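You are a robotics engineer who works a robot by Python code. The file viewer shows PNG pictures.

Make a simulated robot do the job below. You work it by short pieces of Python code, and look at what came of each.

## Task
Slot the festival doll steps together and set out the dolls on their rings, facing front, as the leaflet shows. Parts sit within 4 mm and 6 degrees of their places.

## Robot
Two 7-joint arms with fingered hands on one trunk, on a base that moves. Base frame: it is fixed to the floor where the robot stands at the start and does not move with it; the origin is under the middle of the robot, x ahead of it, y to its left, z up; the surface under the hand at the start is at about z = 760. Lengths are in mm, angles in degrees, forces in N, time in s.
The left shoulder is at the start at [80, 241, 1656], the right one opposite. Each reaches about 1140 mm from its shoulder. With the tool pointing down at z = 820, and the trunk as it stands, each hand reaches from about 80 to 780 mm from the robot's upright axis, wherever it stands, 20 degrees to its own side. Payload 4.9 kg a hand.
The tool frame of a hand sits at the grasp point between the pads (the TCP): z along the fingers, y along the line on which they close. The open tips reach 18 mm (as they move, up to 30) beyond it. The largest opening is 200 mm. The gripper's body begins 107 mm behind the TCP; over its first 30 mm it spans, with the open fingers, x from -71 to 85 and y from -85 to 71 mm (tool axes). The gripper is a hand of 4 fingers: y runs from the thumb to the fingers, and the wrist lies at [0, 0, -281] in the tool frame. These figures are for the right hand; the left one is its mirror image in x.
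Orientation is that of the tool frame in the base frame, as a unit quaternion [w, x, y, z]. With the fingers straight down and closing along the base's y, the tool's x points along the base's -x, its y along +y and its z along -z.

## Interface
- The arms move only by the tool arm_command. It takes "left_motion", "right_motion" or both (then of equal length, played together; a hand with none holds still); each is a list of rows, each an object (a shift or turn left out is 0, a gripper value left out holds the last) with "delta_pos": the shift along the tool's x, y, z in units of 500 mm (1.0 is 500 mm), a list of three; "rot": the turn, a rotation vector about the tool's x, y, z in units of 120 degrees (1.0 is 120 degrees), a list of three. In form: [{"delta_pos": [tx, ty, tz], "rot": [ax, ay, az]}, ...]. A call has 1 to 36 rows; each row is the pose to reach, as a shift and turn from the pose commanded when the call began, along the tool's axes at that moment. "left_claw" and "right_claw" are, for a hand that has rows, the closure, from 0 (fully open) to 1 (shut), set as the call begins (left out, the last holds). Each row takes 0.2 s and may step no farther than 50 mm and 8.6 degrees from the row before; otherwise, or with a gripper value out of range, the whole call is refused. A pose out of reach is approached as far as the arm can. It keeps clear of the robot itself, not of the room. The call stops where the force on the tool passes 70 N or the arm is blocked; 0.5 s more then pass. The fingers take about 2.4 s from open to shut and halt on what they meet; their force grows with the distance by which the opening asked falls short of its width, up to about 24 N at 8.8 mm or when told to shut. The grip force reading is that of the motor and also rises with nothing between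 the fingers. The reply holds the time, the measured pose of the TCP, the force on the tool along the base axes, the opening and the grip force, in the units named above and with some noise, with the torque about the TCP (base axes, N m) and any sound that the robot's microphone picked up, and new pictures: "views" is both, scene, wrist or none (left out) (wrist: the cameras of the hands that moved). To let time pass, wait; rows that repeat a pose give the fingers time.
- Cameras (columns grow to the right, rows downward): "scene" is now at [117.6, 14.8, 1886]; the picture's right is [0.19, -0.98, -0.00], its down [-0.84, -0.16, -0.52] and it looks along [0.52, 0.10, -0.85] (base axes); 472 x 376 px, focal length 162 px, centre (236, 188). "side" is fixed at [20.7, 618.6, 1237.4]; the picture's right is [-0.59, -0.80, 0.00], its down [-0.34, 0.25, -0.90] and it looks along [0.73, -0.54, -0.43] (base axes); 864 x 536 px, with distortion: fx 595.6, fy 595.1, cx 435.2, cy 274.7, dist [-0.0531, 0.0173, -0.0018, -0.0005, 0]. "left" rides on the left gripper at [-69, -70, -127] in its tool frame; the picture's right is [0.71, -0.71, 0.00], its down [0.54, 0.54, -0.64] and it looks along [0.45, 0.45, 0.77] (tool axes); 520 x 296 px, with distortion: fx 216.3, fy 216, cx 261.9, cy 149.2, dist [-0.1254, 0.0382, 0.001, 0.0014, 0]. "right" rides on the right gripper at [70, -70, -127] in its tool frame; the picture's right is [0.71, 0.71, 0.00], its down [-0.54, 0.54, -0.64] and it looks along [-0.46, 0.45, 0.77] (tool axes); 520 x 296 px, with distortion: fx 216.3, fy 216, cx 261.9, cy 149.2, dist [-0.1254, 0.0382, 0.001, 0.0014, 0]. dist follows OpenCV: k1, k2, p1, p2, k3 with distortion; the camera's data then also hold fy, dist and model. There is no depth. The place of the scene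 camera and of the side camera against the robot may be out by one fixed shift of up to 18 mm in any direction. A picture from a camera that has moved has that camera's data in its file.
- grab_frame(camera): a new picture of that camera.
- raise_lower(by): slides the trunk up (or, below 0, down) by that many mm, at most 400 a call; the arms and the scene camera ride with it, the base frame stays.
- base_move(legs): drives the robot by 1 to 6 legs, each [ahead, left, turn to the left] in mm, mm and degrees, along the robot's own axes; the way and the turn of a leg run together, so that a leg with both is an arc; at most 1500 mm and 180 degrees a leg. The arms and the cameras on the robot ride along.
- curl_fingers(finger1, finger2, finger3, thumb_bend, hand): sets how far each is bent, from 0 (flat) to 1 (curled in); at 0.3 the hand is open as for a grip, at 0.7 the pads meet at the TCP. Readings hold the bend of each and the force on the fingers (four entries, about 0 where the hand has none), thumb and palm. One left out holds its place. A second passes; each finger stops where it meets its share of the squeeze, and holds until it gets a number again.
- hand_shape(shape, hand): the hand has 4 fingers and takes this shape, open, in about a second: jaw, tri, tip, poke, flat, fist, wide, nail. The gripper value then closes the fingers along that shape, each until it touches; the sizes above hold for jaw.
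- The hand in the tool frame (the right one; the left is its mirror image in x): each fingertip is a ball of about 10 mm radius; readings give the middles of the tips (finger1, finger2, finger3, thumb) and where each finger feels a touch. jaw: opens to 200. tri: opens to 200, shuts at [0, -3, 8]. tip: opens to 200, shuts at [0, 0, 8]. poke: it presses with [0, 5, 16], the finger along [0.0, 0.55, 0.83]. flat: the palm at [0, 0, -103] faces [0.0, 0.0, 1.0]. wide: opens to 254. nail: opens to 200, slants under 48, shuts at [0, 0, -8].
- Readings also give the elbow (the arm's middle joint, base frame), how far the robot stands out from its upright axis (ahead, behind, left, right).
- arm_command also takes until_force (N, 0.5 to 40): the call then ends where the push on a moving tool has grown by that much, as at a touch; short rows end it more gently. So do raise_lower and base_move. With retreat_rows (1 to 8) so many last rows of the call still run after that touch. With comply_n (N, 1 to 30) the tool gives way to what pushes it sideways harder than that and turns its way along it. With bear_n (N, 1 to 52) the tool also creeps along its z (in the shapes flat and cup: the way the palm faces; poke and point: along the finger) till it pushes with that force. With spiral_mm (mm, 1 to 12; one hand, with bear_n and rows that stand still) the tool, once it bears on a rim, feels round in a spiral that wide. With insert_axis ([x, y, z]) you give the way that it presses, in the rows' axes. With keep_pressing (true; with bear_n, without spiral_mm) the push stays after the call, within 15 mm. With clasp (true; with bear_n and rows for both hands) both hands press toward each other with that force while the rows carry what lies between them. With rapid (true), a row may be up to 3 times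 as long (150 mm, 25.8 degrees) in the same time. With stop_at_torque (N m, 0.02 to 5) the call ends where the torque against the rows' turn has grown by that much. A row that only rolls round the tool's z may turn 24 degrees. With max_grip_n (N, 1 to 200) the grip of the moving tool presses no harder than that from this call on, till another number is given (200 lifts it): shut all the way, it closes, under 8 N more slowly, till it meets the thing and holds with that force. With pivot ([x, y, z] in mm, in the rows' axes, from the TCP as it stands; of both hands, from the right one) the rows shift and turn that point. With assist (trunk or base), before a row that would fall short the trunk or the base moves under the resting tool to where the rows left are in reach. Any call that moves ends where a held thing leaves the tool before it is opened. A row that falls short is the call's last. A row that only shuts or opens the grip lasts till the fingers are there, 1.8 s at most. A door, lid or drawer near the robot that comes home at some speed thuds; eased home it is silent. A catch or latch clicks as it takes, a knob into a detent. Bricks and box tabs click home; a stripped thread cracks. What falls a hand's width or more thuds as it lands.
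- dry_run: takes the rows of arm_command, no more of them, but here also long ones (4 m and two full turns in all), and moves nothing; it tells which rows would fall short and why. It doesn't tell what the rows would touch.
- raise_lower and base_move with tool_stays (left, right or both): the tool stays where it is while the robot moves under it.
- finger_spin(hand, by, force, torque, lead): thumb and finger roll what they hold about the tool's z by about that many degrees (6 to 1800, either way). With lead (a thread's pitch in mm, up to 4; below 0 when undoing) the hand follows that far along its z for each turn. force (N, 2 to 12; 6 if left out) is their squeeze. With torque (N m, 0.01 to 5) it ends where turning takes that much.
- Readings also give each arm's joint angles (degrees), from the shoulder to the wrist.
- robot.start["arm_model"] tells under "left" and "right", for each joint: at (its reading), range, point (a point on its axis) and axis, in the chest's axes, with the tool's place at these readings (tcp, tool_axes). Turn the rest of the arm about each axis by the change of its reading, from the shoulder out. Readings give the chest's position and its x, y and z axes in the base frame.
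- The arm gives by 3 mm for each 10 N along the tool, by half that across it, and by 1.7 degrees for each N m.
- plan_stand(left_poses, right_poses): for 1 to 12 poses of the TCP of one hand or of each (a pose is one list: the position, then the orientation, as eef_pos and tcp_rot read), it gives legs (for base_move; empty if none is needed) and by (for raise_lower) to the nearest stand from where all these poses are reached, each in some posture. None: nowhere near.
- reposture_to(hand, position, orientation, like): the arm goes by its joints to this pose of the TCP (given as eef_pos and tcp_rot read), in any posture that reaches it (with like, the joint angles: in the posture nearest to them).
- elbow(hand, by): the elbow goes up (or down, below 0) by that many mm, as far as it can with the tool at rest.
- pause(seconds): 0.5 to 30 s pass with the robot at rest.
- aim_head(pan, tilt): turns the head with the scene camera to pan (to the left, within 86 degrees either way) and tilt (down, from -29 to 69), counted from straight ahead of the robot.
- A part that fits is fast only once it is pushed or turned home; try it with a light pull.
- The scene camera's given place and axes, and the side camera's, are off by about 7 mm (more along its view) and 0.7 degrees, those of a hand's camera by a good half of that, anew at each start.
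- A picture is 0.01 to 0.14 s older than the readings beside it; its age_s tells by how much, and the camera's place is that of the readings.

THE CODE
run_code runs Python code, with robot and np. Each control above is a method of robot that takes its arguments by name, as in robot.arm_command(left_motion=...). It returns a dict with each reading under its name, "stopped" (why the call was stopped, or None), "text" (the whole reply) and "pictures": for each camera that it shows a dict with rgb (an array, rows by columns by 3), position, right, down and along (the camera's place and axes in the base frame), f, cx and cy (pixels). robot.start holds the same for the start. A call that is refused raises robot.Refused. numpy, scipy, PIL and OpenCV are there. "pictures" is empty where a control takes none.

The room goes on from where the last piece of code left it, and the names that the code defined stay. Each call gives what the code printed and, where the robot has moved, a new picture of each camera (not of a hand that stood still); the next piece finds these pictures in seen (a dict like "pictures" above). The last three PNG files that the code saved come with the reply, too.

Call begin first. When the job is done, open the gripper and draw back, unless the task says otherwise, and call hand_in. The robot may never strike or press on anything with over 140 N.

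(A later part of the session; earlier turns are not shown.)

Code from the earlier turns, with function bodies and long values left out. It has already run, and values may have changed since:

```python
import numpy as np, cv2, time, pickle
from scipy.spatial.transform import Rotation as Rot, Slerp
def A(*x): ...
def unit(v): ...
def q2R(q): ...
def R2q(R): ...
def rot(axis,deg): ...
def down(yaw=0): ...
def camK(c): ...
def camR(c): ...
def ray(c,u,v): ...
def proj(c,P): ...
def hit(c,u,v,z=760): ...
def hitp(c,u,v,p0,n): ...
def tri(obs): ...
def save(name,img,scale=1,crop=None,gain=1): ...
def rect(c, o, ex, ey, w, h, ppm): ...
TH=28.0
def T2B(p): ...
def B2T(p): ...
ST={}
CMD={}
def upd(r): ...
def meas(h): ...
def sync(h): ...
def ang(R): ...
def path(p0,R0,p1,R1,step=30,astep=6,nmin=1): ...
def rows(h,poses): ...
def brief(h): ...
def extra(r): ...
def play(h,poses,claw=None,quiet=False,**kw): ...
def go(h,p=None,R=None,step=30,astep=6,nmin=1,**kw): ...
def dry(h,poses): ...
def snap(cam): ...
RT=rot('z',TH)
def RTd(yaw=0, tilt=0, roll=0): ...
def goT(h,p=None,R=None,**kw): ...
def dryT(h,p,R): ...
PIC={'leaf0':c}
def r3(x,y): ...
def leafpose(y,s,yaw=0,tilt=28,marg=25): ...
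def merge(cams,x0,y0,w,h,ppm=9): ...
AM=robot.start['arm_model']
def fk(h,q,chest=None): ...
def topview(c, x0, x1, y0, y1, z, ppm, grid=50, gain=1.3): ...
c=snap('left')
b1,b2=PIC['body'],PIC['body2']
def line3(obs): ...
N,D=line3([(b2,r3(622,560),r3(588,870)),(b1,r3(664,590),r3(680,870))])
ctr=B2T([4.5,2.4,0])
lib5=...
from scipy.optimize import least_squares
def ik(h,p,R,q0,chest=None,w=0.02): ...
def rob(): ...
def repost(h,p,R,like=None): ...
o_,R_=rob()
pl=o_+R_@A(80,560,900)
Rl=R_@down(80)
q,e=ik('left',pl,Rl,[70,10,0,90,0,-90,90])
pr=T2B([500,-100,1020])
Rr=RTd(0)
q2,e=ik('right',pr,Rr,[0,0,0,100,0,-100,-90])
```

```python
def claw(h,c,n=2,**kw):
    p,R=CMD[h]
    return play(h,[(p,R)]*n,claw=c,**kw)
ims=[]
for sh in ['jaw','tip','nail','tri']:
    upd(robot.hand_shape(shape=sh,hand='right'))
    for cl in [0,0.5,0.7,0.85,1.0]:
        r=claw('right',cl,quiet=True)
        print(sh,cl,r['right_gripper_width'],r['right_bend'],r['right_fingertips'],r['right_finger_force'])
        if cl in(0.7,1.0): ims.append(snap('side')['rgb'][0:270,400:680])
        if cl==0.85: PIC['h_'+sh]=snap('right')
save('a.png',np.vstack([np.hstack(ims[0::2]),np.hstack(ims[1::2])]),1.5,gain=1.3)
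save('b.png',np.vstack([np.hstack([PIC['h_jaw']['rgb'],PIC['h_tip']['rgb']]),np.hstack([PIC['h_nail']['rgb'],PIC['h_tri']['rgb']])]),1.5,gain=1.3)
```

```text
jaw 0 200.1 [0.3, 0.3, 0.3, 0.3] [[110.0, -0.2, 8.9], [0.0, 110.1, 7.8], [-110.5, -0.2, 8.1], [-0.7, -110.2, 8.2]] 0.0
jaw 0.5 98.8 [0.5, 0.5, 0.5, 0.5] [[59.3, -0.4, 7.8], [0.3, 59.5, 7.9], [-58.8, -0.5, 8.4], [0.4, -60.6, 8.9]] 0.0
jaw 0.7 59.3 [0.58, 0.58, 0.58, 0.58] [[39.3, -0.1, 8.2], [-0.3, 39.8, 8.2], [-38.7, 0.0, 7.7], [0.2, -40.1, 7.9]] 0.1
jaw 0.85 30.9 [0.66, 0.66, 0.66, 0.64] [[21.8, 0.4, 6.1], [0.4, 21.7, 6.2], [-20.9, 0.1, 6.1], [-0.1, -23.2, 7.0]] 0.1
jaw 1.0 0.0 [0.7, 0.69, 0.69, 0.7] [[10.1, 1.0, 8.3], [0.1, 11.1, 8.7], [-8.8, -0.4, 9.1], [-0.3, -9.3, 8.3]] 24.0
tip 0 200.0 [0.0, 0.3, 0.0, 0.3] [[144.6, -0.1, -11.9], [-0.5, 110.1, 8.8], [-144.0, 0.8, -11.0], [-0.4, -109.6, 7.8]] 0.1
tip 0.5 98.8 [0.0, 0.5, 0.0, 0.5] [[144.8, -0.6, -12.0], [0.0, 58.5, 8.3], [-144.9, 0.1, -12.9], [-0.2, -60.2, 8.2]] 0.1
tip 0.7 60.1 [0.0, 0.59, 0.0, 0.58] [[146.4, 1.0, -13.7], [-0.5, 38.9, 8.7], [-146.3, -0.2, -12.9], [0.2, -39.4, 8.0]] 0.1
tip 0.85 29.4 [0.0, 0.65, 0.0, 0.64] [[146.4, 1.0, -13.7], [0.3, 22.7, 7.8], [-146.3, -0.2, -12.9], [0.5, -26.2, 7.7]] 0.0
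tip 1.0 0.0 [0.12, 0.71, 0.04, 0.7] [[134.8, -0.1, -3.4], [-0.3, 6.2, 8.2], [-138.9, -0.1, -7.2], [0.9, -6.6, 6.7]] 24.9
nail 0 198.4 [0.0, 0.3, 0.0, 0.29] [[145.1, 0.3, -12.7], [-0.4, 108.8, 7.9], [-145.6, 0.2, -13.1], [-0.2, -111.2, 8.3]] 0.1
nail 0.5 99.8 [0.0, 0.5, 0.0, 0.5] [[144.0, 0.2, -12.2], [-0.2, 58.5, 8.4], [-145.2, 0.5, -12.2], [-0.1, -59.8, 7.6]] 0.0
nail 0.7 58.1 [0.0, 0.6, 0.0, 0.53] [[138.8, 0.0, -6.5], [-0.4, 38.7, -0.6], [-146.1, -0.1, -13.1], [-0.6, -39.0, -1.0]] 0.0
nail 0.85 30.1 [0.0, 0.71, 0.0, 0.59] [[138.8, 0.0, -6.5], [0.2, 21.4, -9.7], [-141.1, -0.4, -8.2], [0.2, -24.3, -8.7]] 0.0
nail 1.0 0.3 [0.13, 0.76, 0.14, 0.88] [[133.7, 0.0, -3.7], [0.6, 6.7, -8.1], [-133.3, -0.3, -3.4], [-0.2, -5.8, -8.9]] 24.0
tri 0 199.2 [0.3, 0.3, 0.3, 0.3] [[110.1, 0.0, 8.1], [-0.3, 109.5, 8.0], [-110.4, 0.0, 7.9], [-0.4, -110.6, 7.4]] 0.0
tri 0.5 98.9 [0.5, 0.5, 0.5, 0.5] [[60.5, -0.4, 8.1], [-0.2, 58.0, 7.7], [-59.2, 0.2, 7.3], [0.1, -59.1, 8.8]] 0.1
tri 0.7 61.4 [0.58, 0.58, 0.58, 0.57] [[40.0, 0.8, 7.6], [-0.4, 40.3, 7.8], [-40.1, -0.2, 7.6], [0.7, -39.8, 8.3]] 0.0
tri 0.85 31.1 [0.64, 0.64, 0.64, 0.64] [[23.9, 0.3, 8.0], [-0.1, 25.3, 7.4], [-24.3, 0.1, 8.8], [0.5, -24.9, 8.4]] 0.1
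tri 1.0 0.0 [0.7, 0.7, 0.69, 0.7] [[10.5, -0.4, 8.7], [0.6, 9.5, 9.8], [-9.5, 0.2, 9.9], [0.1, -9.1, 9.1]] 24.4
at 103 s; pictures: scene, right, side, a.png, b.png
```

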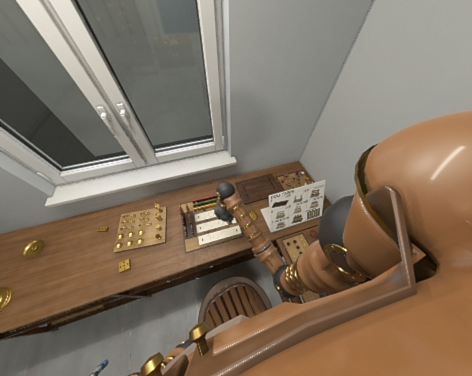

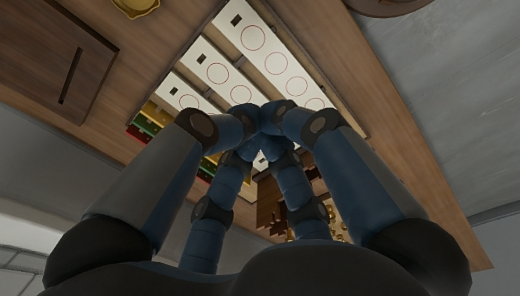

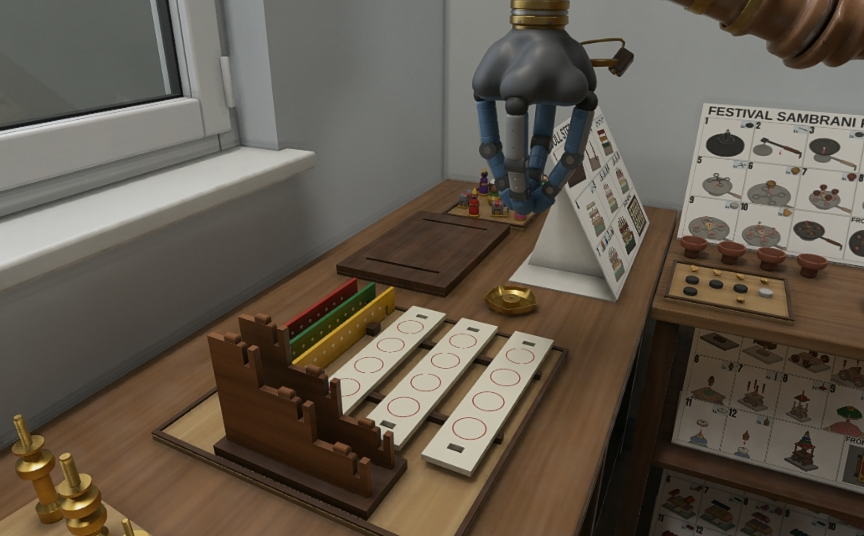

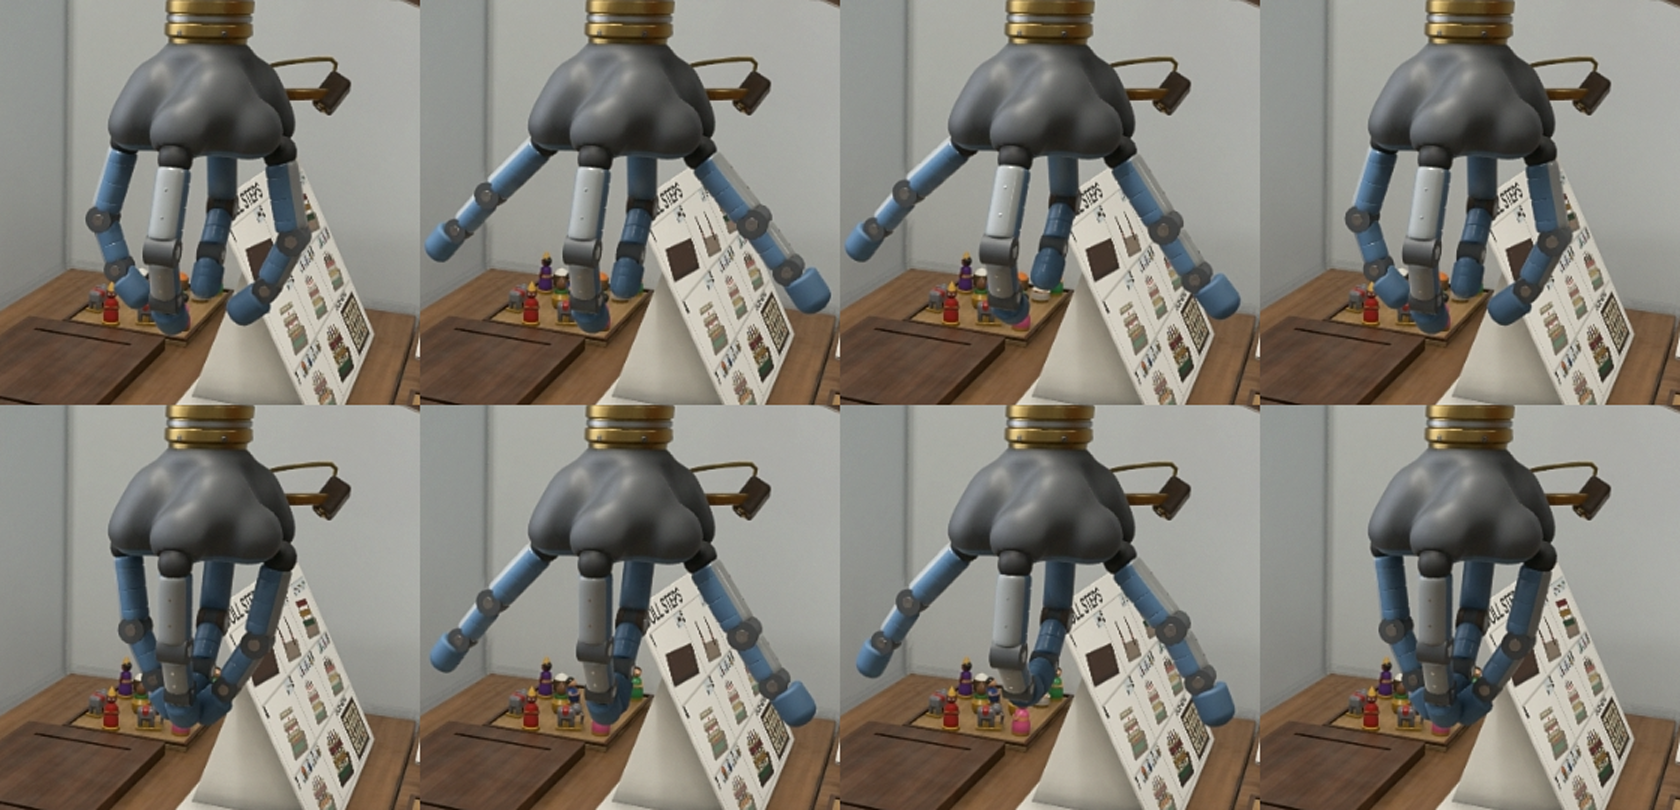

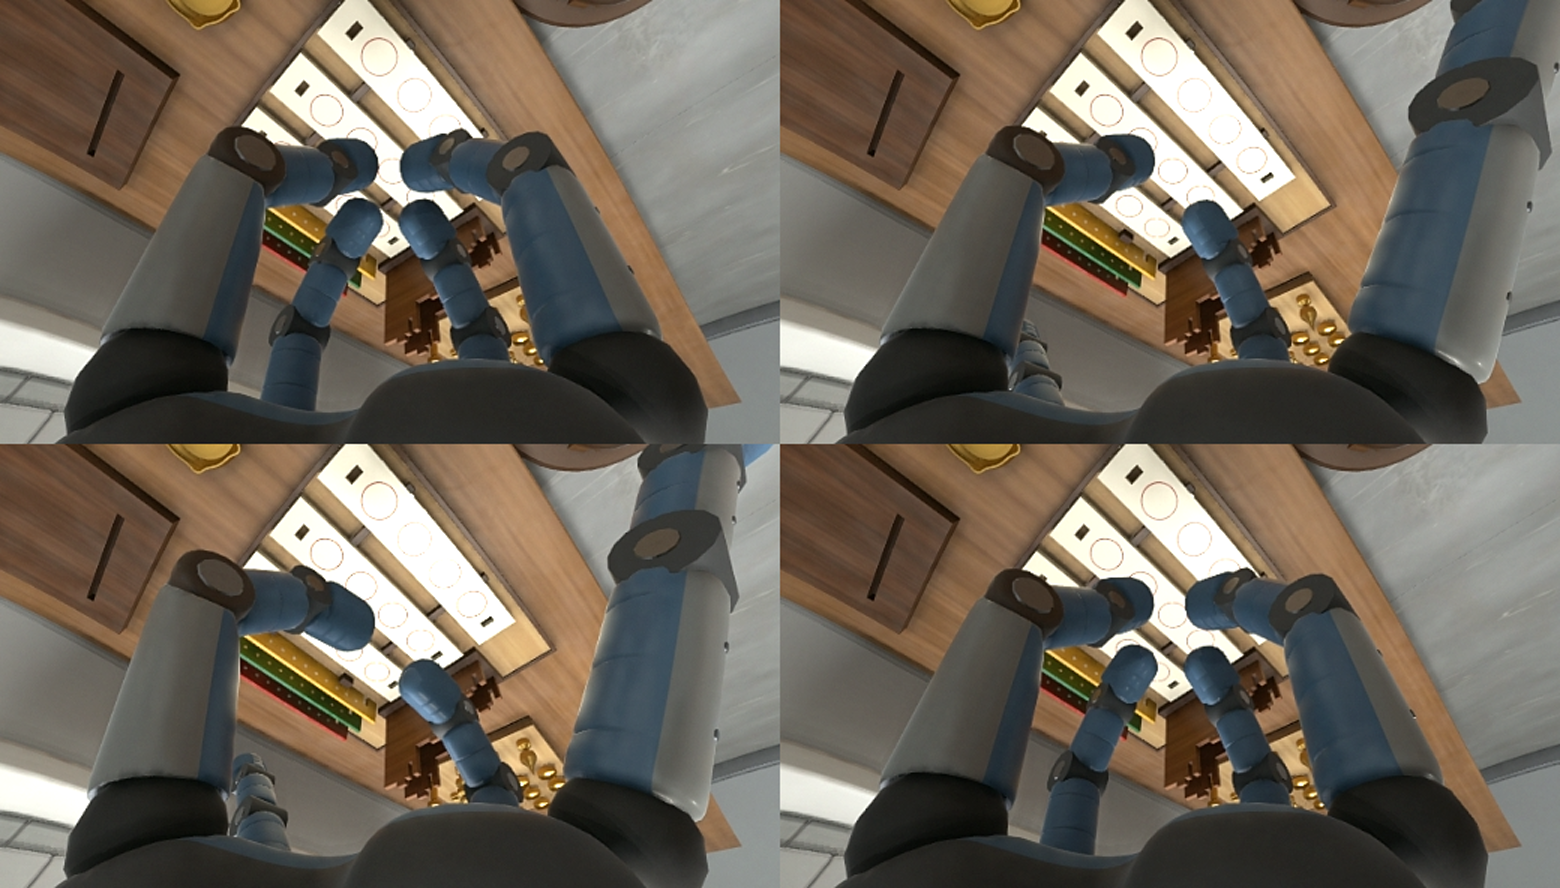

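```python
upd(robot.hand_shape(shape='jaw',hand='right')); claw('right',0,quiet=True)
def drive(XT,YT,hdT=None,**kw):
    o_,R_=rob(); d=R_.T@(T2B([XT,YT,0])-o_)
    turn=0 if hdT is None else hdT+TH-ST['robot x, y, heading'][2]
    legs=[]
    if np.linalg.norm(d)>2: legs.append([float(d[0]),float(d[1]),0])
    if abs(turn)>0.3: legs.append([0,0,float(turn)])
    r=upd(robot.base_move(legs=legs,**kw)); sync('left'); sync('right')
    print('drive',extra(r),r['stopped'],B2T(rob()[0]),ST['robot x, y, heading'][2]-TH); return r
def trunk(z,**kw):
    while abs(z-ST['chest position'][2])>5:
        by=float(np.clip(z-ST['chest position'][2],-400,400))
        r=upd(robot.raise_lower(by=by,**kw)); print('trunk',extra(r),r['stopped'],ST['chest position'])
        if r['stopped'] or abs(by)<400: break
    keep=kw.get('tool_stays')
    for h in('left','right'): sync(h)
drive(45,-100)
print(brief('right'))
```

```text
drive  None [  38.85 -101.18    0.  ] 11.700000000000003
right t=106.3 T=[ 540.2  -200.93 1019.7 ] F_T=[ 0.05  0.31 -0.8 ] w=200.0 gf=0.0 J=[-3.6, -7.3, -1.8, 116.1, -0.1, -108.8, -72.6] elbT=[ 154.41 -321.98 1207.4 ] stop=None
at 106 s; pictures: scene, right, left, side
```

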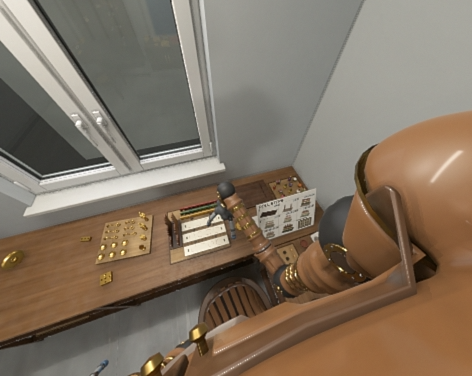

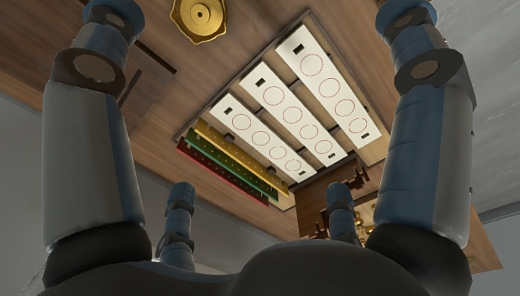

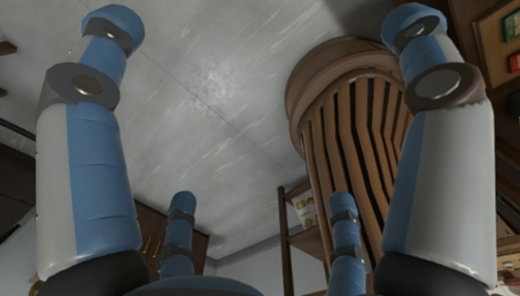

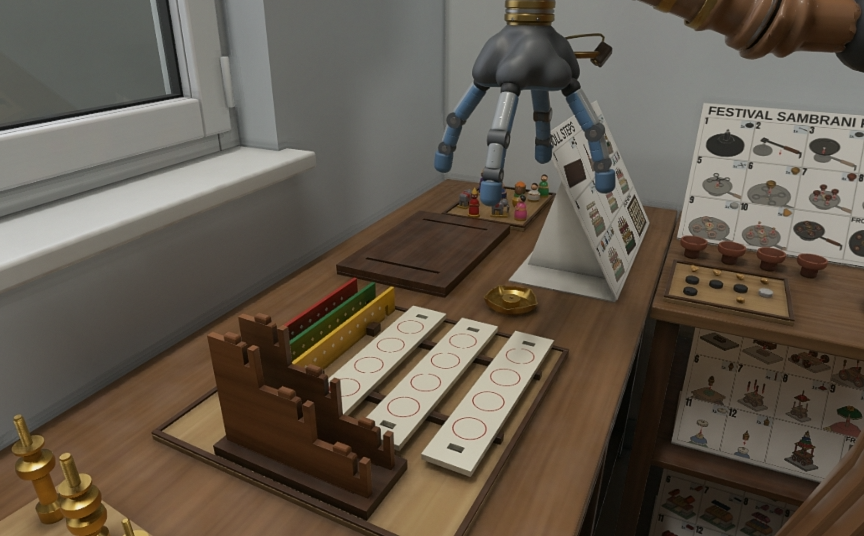

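```python
CAL=[]
def shot(h='right',wait=0.6):
    r=upd(robot.pause(seconds=wait)); c=snap(h); c['tcp']=meas(h); c['J']=list(ST[h+'_joint angles']); c['tips']=A(ST[h+'_fingertips']); return c
goT('right',(560,-90,1000),RTd(-45),quiet=True); CAL.append(shot())
for yaw,z in [(-75,900),(-45,890),(0,890),(45,890),(90,890),(135,890),(180,890),(220,890),(220,990),(135,990),(45,990)]:
    goT('right',(570,-70,z),RTd(yaw),astep=8,quiet=True); CAL.append(shot()); print(brief('right'))
def sheet(name,cs,n=3,scale=1,gain=1.2):
    ims=[c['rgb'] if isinstance(c,dict) else c for c in cs]
    while len(ims)%n: ims.append(np.zeros_like(ims[0]))
    save(name,np.vstack([np.hstack(ims[i:i+n]) for i in range(0,len(ims),n)]),scale,gain=gain)
sheet('a.png',CAL)
```

```text
right t=111.9 T=[569.61 -70.01 901.  ] F_T=[ 0.27  0.08 -0.2 ] w=200.0 gf=0.2 J=[-8.8, 2.0, -11.2, 89.8, 0.5, -91.6, 17.1] elbT=[ 215.96 -290.15 1212.  ] stop=None
right t=113.7 T=[571.72 -69.66 890.3 ] F_T=[ 0.75  1.41 -0.3 ] w=200.0 gf=0.1 J=[-8.4, 2.2, -12.0, 88.2, 0.1, -90.2, -12.6] elbT=[ 219.95 -291.82 1209.4 ] stop=None
right t=116.0 T=[569.71 -69.39 890.9 ] F_T=[ 0.85 -0.11  0.8 ] w=200.0 gf=0.1 J=[-7.4, 2.1, -12.8, 88.2, 0.5, -90.1, -57.7] elbT=[ 219.95 -291.82 1209.4 ] stop=None
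right t=118.2 T=[569.85 -69.34 891.  ] F_T=[-0.95 -0.29 -0.1 ] w=200.0 gf=0.0 J=[-6.5, 2.1, -13.8, 88.3, 0.5, -90.1, -102.7] elbT=[ 217.76 -291.67 1209.6 ] stop=None
right t=120.4 T=[570.43 -69.31 889.8 ] F_T=[0.27 0.08 0.5 ] w=200.0 gf=0.0 J=[-5.7, 2.2, -14.8, 88.2, 0.1, -90.2, -147.3] elbT=[ 219.07 -289.42 1209.1 ] stop=None
right t=127.0 T=[570.39 -69.18 890.1 ] F_T=[ 0.7  -0.82 -0.1 ] w=200.0 gf=0.1 J=[40.3, 47.2, -115.7, 88.3, 44.5, -70.2, -146.5] elbT=[ 465.09 -436.77 1339.1 ] stop=None
right t=129.4 T=[571.58 -69.7  890.9 ] F_T=[0.2 0.8 0.5] w=200.0 gf=0.1 J=[23.0, 68.2, -135.1, 88.5, 61.3, -48.2, -172.1] elbT=[ 569.65 -368.13 1461.5 ] stop=None
right t=131.1 T=[569.04 -69.37 890.7 ] F_T=[-0.45  0.01 -0.3 ] w=200.0 gf=0.0 J=[12.7, 76.6, -146.4, 89.8, 64.9, -36.1, -171.9] elbT=[ 597.25 -298.54 1516.6 ] stop=None
right t=132.2 T=[567.08 -69.01 904.7 ] F_T=[-0.18 -0.13 -1.  ] w=200.0 gf=0.1 J=[12.6, 78.3, -146.6, 92.5, 62.8, -36.6, -171.9] elbT=[ 600.81 -301.45 1530.6 ] stop=None
right t=135.5 T=[571.24 -67.14 992.3 ] F_T=[-0.28 -0.53 -0.3 ] w=200.0 gf=0.1 J=[26.9, 76.7, -130.8, 102.2, 63.8, -54.9, -124.3] elbT=[ 591.06 -397.74 1524.3 ] stop=None
right t=139.0 T=[570.89 -68.88 991.2 ] F_T=[0.33 0.62 0.  ] w=200.0 gf=0.0 J=[38.1, 61.3, -118.1, 102.0, 54.3, -72.4, -46.1] elbT=[ 530.38 -453.71 1423.8 ] stop=None
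at 139 s; pictures: scene, right, side, a.png
```

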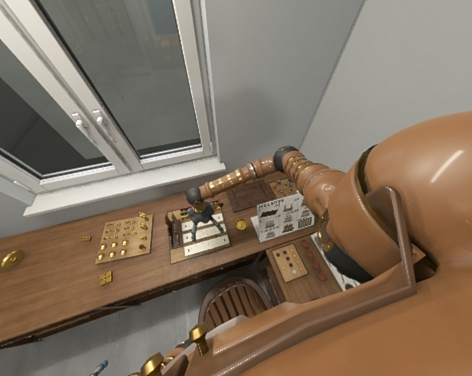

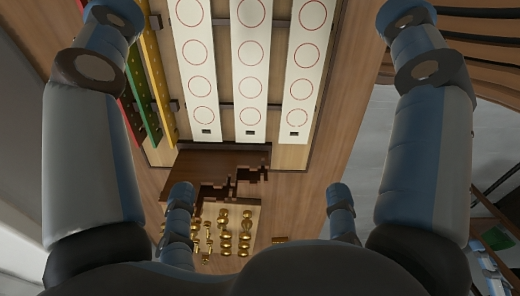

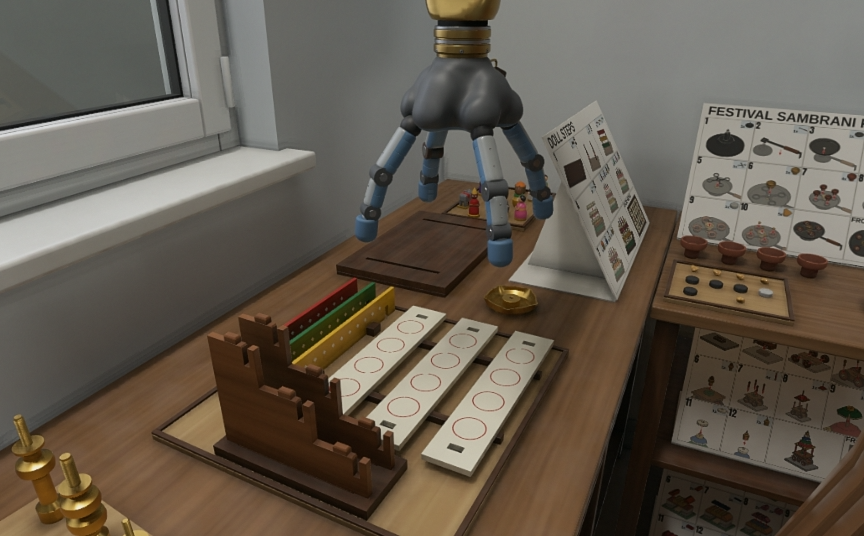

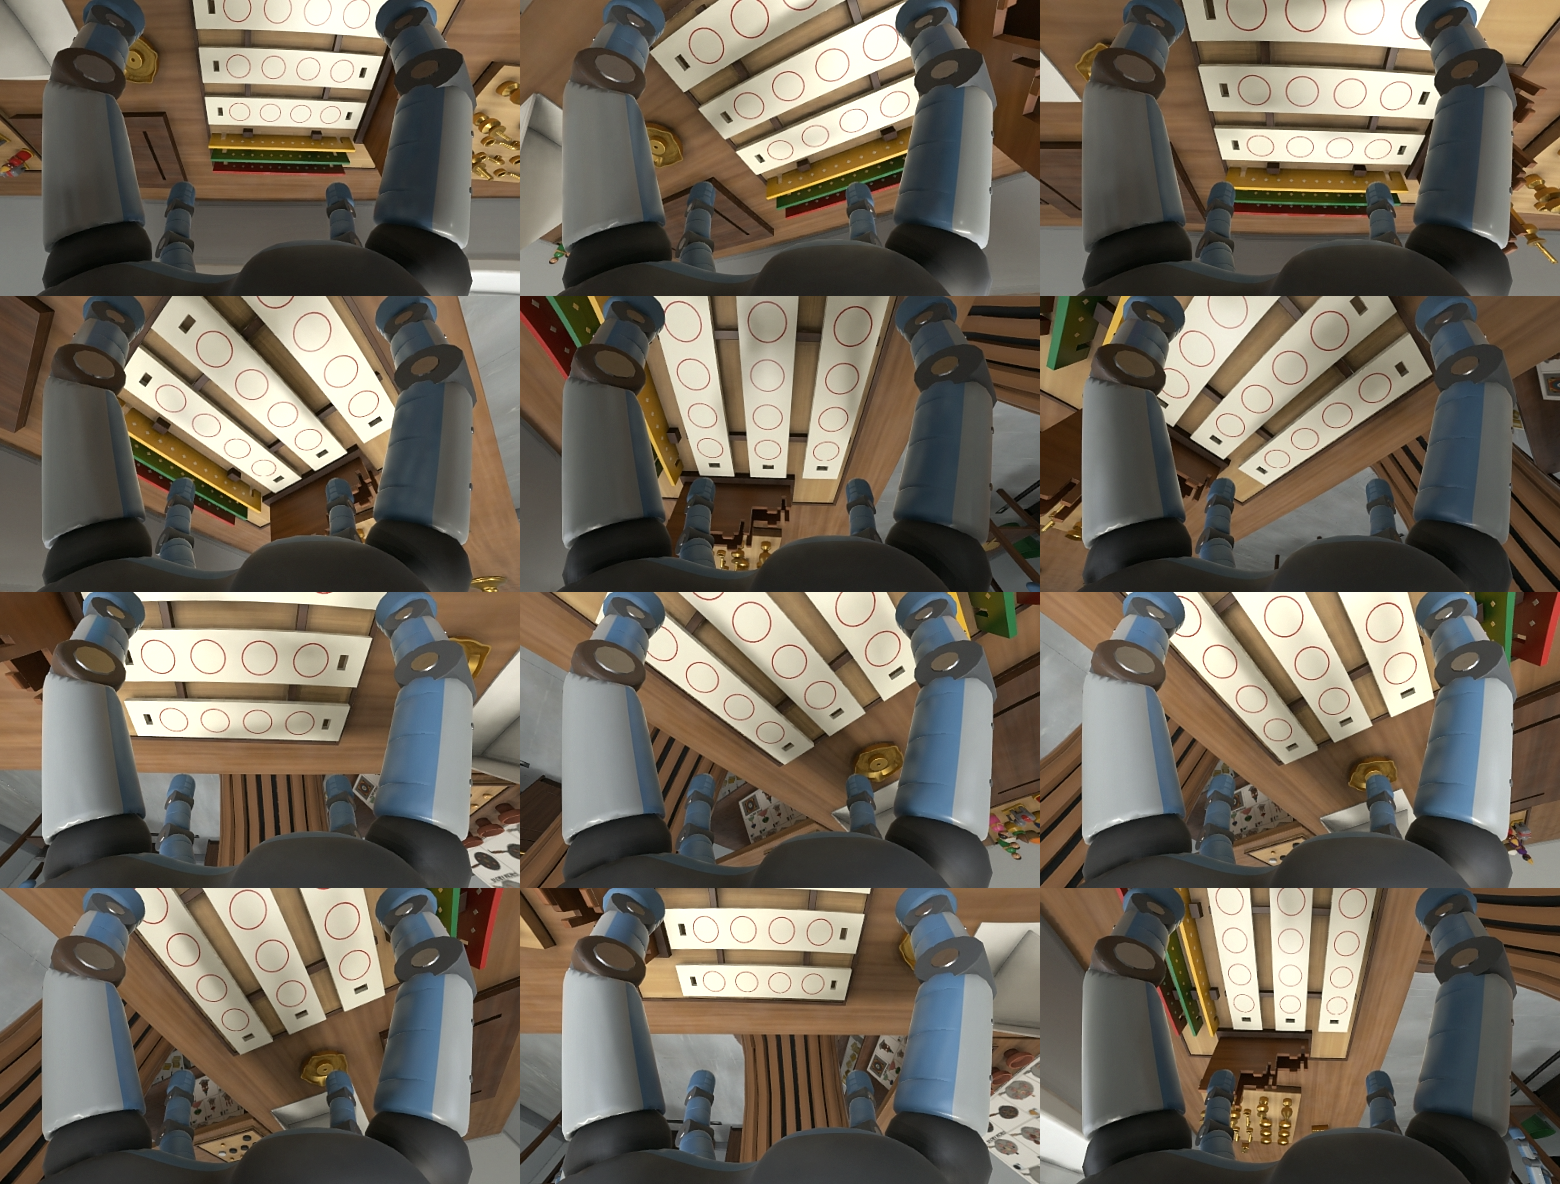

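```python
for yaw,z in [(-90,960),(-135,890),(-180,890),(-180,990)]:
    goT('right',(570,-70,z),RTd(yaw),astep=8,quiet=True); CAL.append(shot()); print(brief('right'))
goT('right',(560,-90,990),RTd(-45),astep=8,quiet=True); CAL.append(shot()); print(brief('right'))
for c in CAL:
    p,R=c['tcp']; print(R.T@(c['position']-p),np.degrees(Rot.from_matrix((CAL[0]['tcp'][1].T@camR(CAL[0])).T@R.T@camR(c)).as_rotvec()))
save('a.png',topview(CAL[0],420,860,-250,220,785,2.5,50,gain=1))
save('b.png',topview(CAL[-2],420,860,-250,220,785,2.5,50,gain=1))
```

```text
right t=143.3 T=[569.98 -69.3  961.6 ] F_T=[-0.05 -0.09  0.6 ] w=200.0 gf=0.0 J=[53.0, 28.6, -99.6, 98.3, 28.0, -92.5, 61.3] elbT=[ 353.19 -424.84 1261.4 ] stop=None
right t=145.7 T=[570.31 -68.91 891.7 ] F_T=[-0.11 -0.62  0.5 ] w=200.0 gf=0.0 J=[54.0, 15.2, -90.2, 88.4, 15.0, -88.3, 93.0] elbT=[ 281.12 -366.13 1222.1 ] stop=None
right t=148.0 T=[570.48 -69.   892.  ] F_T=[0.19 0.35 0.2 ] w=200.0 gf=0.2 J=[50.0, 7.4, -77.5, 88.5, 7.1, -89.9, 129.4] elbT=[ 242.78 -326.83 1217.1 ] stop=None
right t=150.4 T=[572.2  -70.25 991.4 ] F_T=[0.  0.  0.1] w=200.0 gf=0.0 J=[49.6, 8.4, -76.3, 101.9, 8.3, -103.6, 130.5] elbT=[ 254.39 -334.82 1215.2 ] stop=None
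right t=154.9 T=[560.74 -88.4  991.6 ] F_T=[0.28 0.53 0.2 ] w=200.0 gf=0.0 J=[53.3, 40.4, -108.1, 104.4, 37.9, -89.8, 26.8] elbT=[ 403.78 -473.48 1309.3 ] stop=None
[  68.08  -69.51 -126.36] [-0.  0. -0.]
[  67.82  -68.15 -125.3 ] [-0.12 -0.05  0.12]
[  69.84  -71.1  -126.56] [-0.04 -0.14 -0.05]
[  68.38  -70.15 -126.6 ] [-0.13 -0.05 -0.09]
[  68.75  -69.79 -125.72] [ 0.08 -0.14 -0.02]
[  70.82  -69.72 -126.83] [-0.05 -0.05 -0.09]
[  69.71  -68.6  -125.54] [-0.05  0.01 -0.05]
[  69.65  -69.28 -126.07] [-0.09 -0.13  0.01]
[  69.95  -68.94 -126.71] [ 0.1  -0.04  0.07]
[  68.93  -69.49 -125.81] [-0.11  0.05 -0.01]
[  69.21  -68.03 -126.04] [-0.05 -0.    0.05]
[  70.09  -69.72 -126.85] [-0.1  -0.04 -0.05]
[  69.28  -69.14 -127.65] [-0.14 -0.01 -0.06]
[  69.63  -68.94 -127.06] [-0.09 -0.14 -0.07]
[  68.55  -70.13 -125.57] [ 0.09  0.07 -0.08]
[  68.89  -71.19 -127.77] [-0.    0.15 -0.03]
[  67.98  -71.7  -126.63] [ 0.01  0.11 -0.02]
at 155 s; pictures: scene, right, side, a.png, b.png
```

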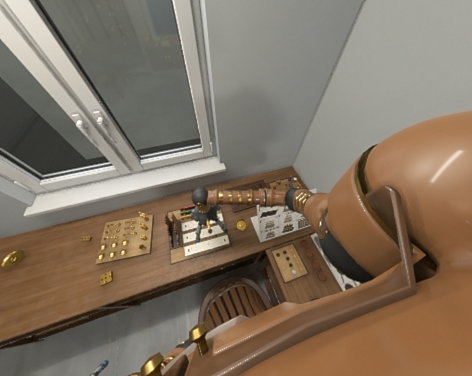

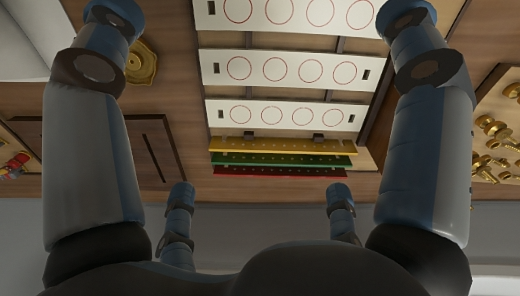

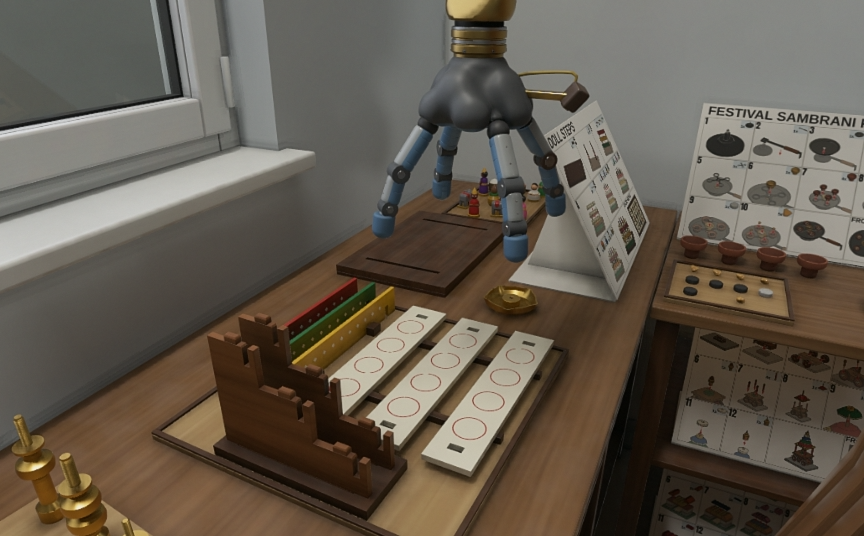

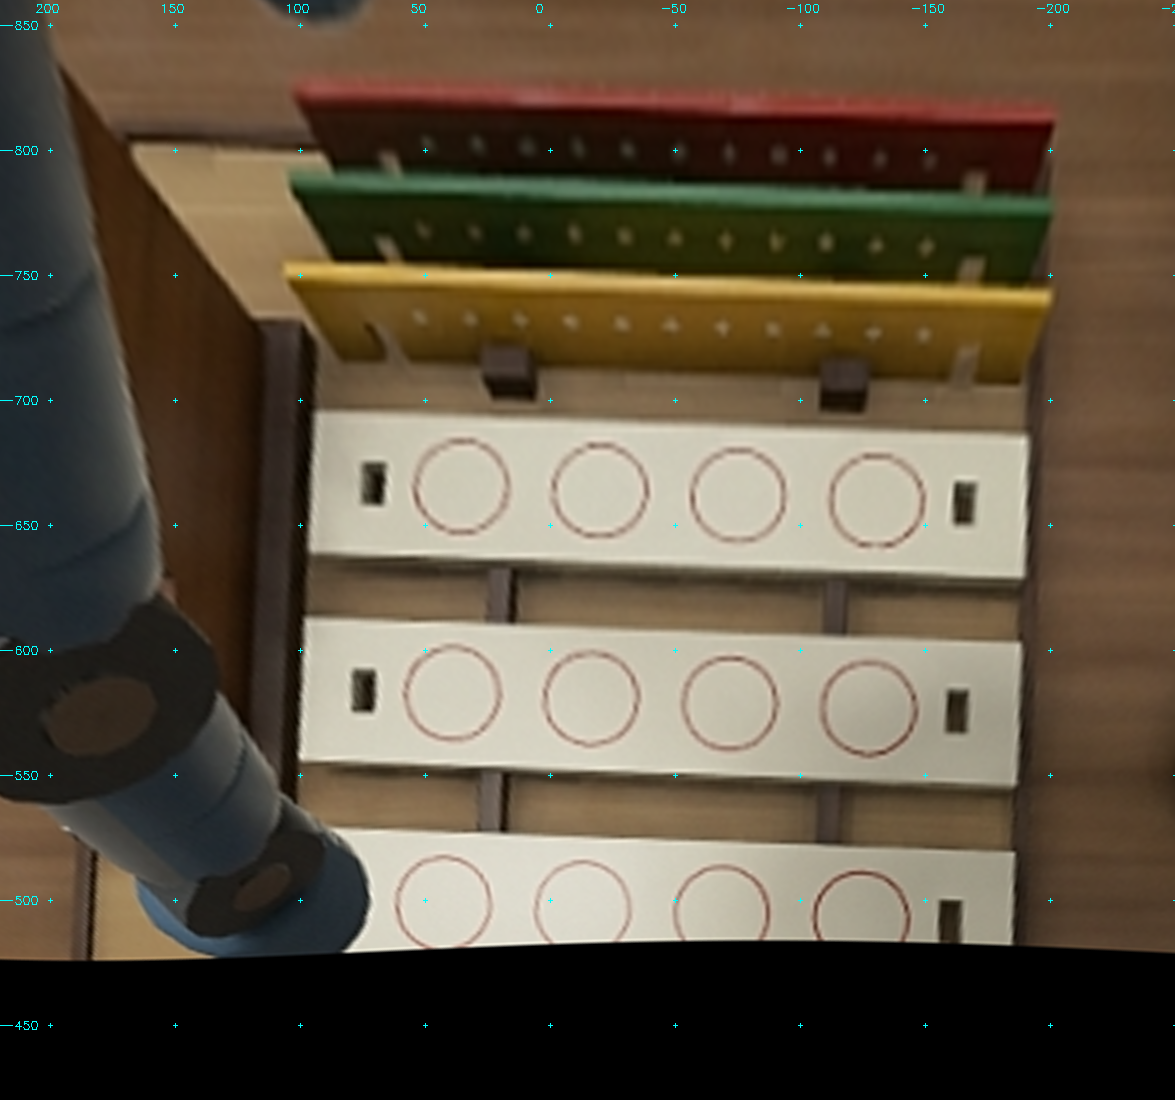

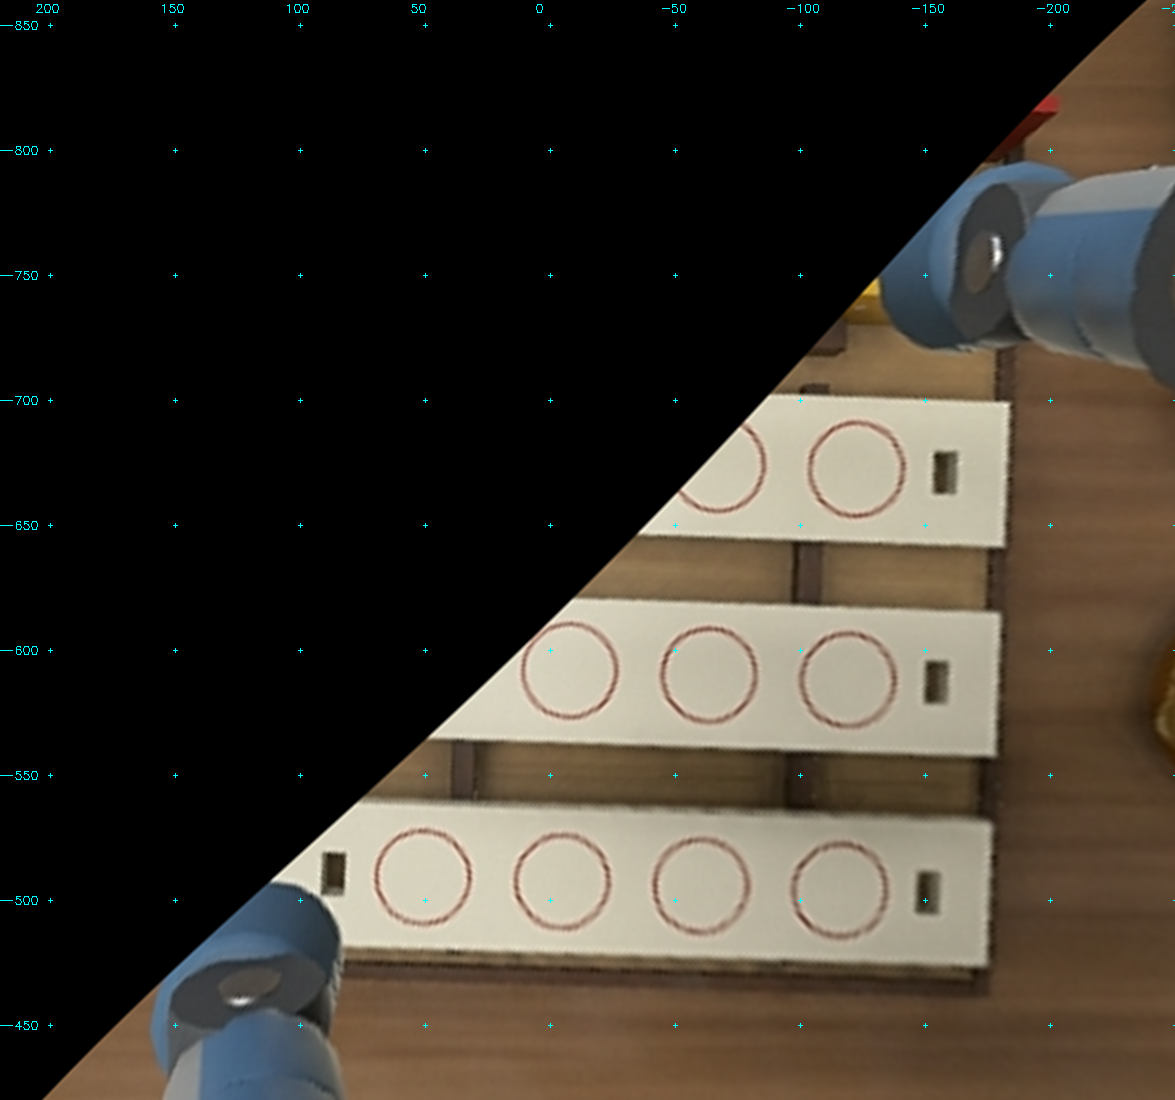

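```python
lib6=r'''
from scipy.ndimage import map_coordinates
def redmap(c):
    im=c['rgb'].astype(np.float32)+1
    return np.log(im[...,0])-np.log(im[...,1])
def sample(img,uv):
    return map_coordinates(img,[uv[...,1],uv[...,0]],order=1,mode='constant',cval=np.nan)
def findring(c,pT,rad=19.0,search=14,minfrac=0.85):
    # centre of a red ring near pT (table frame) in the plane z=pT[2]
    rm=redmap(c); lum=c['rgb'].astype(np.float32).mean(2)
    th=np.linspace(0,2*np.pi,72,endpoint=False); e=np.stack([np.cos(th),np.sin(th),0*th],1)
    def S_(img,P): return sample(img,np.nan_to_num(proj(c,P@RT.T),nan=-99))
    p=A(pT).copy()
    if search>0:
        g=np.arange(-search,search+.1,1.0); G=np.stack(np.meshgrid(g,g,[0.]),-1).reshape(-1,3)
        P=p+G[:,None]
        sc=np.clip(S_(rm,P+e*rad)-np.maximum(S_(rm,P+e*(rad-4)),S_(rm,P+e*(rad+4))),-0.02,0.1)
        sc=np.nan_to_num(sc).mean(1); p=p+G[np.argmax(sc)]
    rr=np.arange(-3.5,3.51,0.25)
    for it in range(3):
        P=p+e[:,None]*(rad+rr)[None,:,None]
        v=S_(rm,P); l=S_(lum,P)
        bg=np.maximum(v[:,:3].mean(1),v[:,-3:].mean(1))
        li,lo=l[:,:3].mean(1),l[:,-3:].mean(1)
        w=np.clip(np.minimum(li,lo)[:,None]-l,0,None)**2
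        ok=np.isfinite(v).all(1)&(np.nan_to_num(v).max(1)-bg>0.03)&(np.minimum(li,lo)>70)&(abs(li-lo)<0.15*li)&(bg<0.2)&(w.sum(1)>0)
        if ok.mean()<minfrac: return None
        d=(w[ok]*rr).sum(1)/w[ok].sum(1)
        M=np.c_[e[ok,:2],np.ones(ok.sum())]
        s=np.linalg.lstsq(M,d,rcond=None)[0]; res=d-M@s; k=abs(res)<max(0.4,2.5*res.std())
        s=np.linalg.lstsq(M[k],d[k],rcond=None)[0]
        p[:2]+=s[:2]
    return p,rad+s[2],res.std(),ok.mean()
'''
open('lib6.py','w').write(lib6); exec(lib6)
R0g=[]
for x0,y0 in [(668,39),(587,42),(504,46)]:
    for k in range(4): R0g.append(A(x0-k*1.9,y0-k*55.5,785))
OBS=[]
for i,c in enumerate(CAL):
    n=0
    for j,g in enumerate(R0g):
        f=findring(c,g)
        if f is not None and f[2]<0.6: OBS.append((i,j,proj(c,T2B(f[0])),f[1])); n+=1
    print(i,n,end='; ')
nomP=A(69.5,-69.6,-126.5)
nomR=Rot.from_matrix([c['tcp'][1].T@camR(c) for c in CAL]).mean().as_matrix()
nomP=np.mean([c['tcp'][1].T@(c['position']-c['tcp'][0]) for c in CAL],0); print(nomP,nomR)
def mkcam(c,x,mode):
    d=dict(c)
    if mode=='cam': p,Rc=c['position'],camR(c)
    else: p=c['tcp'][0]+c['tcp'][1]@nomP; Rc=c['tcp'][1]@nomR
    d['position']=p+Rc@x[:3]; Rn=Rc@Rot.from_rotvec(np.radians(x[3:6])).as_matrix()
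    d['right'],d['down'],d['along']=Rn.T
    if len(x)>6: d['f']=c['f']*(1+x[6]/100); d['fy']=c['fy']*(1+x[6]/100); d['cx']=c['cx']+x[7]; d['cy']=c['cy']+x[8]
    return d
for mode in('cam','tcp'):
  for nx in (6,9):
    def f(v):
        cs=[mkcam(c,v[:nx],mode) for c in CAL]; Pp=v[nx:].reshape(-1,3)@RT.T
        return np.r_[np.concatenate([proj(cs[i],Pp[j])-uv for i,j,uv,_ in OBS]),v[:3]*0.05]
    s=least_squares(f,np.r_[np.zeros(nx),np.ravel(R0g)],loss='soft_l1',f_scale=0.5)
    print(mode,nx,s.x[:nx],'rms',s.fun.std()); 
    if nx==6: print(s.x[nx:].reshape(-1,3)); globals()['sol_'+mode]=s
```

```text
0 4; 1 9; 2 8; 3 10; 4 11; 5 9; 6 8; 7 7; 8 7; 9 7; 10 8; 11 6; 12 9; 13 8; 14 7; 15 7; 16 7; [  69.15  -69.62 -126.42] [[ 0.71 -0.54 -0.45]
 [ 0.71  0.54  0.46]
 [-0.   -0.64  0.77]]
cam 6 [  6.02  10.72 -13.2   -0.95  -1.58   1.88] rms 0.3806909211510275
[[ 679.91   35.41  800.21]
 [ 675.31  -20.95  800.48]
 [ 671.51  -76.85  799.58]
 [ 667.34 -133.21  799.22]
 [ 594.92   42.03  800.64]
 [ 590.79  -13.66  799.66]
 [ 586.32  -69.89  799.47]
 [ 581.83 -126.16  799.6 ]
 [ 509.78   49.35  799.97]
 [ 505.21   -6.7   799.44]
 [ 500.74  -63.07  799.24]
 [ 496.61 -119.34  799.77]]
cam 9 [  5.96  10.17 -12.79  -0.52  -1.85   1.85  -0.2   -1.13  -2.12] rms 0.37751595965635737
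tcp 6 [ 1.16  8.2  -7.03 -0.85  0.11  0.1 ] rms 0.43191362076601886
[[ 672.67   38.71  798.66]
 [ 670.96  -16.66  797.94]
 [ 669.45  -71.85  797.27]
 [ 667.57 -127.58  797.32]
 [ 589.69   42.77  797.07]
 [ 587.74  -13.25  797.5 ]
 [ 585.68  -68.66  797.42]
 [ 583.6  -124.03  797.5 ]
 [ 505.08   46.08  796.7 ]
 [ 503.57  -10.25  797.37]
 [ 501.34  -65.69  797.01]
 [ 499.42 -121.12  797.3 ]]
tcp 9 [ 0.76  8.36 -7.79 -0.81 -0.1  -0.04  0.47 -1.32  0.22] rms 0.42976983014329545
at 155 s; pictures: none, as the robot has not moved
```

```python
def tipsT(p,R,tips=None,h='right'):
    tips=A(ST[h+'_fingertips']) if tips is None else tips
    return A(p)+tips@(RT.T@R).T
for p,yaw,tilt,roll in [((450,-60,900),-45,15,0),((440,-200,920),-20,20,10),((580,-230,900),45,0,20),((680,-200,930),70,-10,10),((600,-70,930),45,0,-20),((580,-60,940),-45,-20,0),((520,-40,990),-135,0,-15),((600,-100,950),-135,0,20),((700,-60,980),-170,-15,0),((430,-30,950),-80,10,0)]:
    R=RTd(yaw,tilt,roll); tp=tipsT(p,R); assert tp[:,2].min()>845,tp
    assert not np.any((tp[:,1]>70)&(tp[:,2]<950)&(tp[:,0]>520)),tp
    t=dryT('right',p,R)
    if 'every row' not in t: print(t); continue
    goT('right',(*B2T(CMD['right'][0])[:2],990),quiet=True)
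    goT('right',(p[0],p[1],990),R,astep=8,quiet=True); goT('right',p,R,quiet=True); CAL.append(shot()); print(brief('right'))
goT('right',(500,-90,990),RTd(-45),astep=8,quiet=True)
sheet('a.png',CAL[17:])
```

```text
right t=158.9 T=[450.19 -58.38 901.3 ] F_T=[0.82 0.47 0.1 ] w=200.0 gf=0.0 J=[56.1, 35.4, -132.8, 105.8, 10.1, -81.4, 47.8] elbT=[ 359.16 -459.84 1274.6 ] stop=None
right hand would fall short: row 2 (row 2: joint 3 at its end (1 is at the shoulder); short by 56.0 mm and 10.0 degrees; another posture of the arm reaches the last pose; with assist the robot looks for a place from which the rows are in reach)
right fingertips at the last pose, as now bent (base frame): [[378.0, 27.0, 885.0], [468.0, 138.0, 945.0], [589.0, 41.0, 942.0], [499.0, -70.0, 883.0]]
right t=165.1 T=[ 580.61 -227.17  901.2 ] F_T=[-0.07  0.72  1.1 ] w=200.0 gf=0.0 J=[50.7, 73.8, -146.4, 95.7, 64.1, -20.1, -59.9] elbT=[ 512.26 -561.06 1495.  ] stop=None
right t=169.6 T=[ 679.43 -198.51  933.2 ] F_T=[ 0.72  0.3  -0.6 ] w=200.0 gf=0.0 J=[43.5, 68.7, -126.6, 78.2, 90.0, -49.3, -112.1] elbT=[ 531.17 -500.79 1473.  ] stop=None
right t=174.2 T=[602.38 -68.86 931.7 ] F_T=[-0.58 -0.03 -0.3 ] w=200.0 gf=0.0 J=[12.0, 68.6, -128.2, 78.7, 72.4, -70.4, -42.4] elbT=[ 577.05 -283.72 1470.4 ] stop=None
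right t=179.3 T=[580.05 -60.16 942.6 ] F_T=[0.76 0.16 0.2 ] w=200.0 gf=0.1 J=[27.7, 62.4, -117.9, 77.3, 86.6, -66.2, 20.8] elbT=[ 553.73 -387.64 1431.  ] stop=None
right t=183.9 T=[521.04 -39.09 991.4 ] F_T=[-0.48  0.37  0.5 ] w=200.0 gf=0.0 J=[23.3, 59.6, -115.8, 97.3, 57.0, -86.5, 143.5] elbT=[ 546.18 -355.19 1413.  ] stop=None
right t=187.9 T=[599.8  -98.64 953.  ] F_T=[ 0.31 -0.05  0.5 ] w=200.0 gf=0.1 J=[54.1, 58.7, -123.6, 98.2, 58.1, -47.7, 115.0] elbT=[ 468.05 -541.75 1402.3 ] stop=None
right t=191.7 T=[700.81 -59.7  981.8 ] F_T=[-0.11  0.85 -0.4 ] w=200.0 gf=0.0 J=[25.5, 60.2, -102.7, 65.6, 79.5, -75.4, 136.1] elbT=[ 552.49 -367.61 1425.1 ] stop=None
right t=197.3 T=[430.66 -28.86 951.7 ] F_T=[-0.09  0.05 -0.8 ] w=200.0 gf=0.1 J=[18.7, 65.1, -135.2, 110.8, 37.0, -69.3, 119.6] elbT=[ 563.19 -336.83 1442.9 ] stop=None
at 199 s; pictures: scene, right, side, a.png
```

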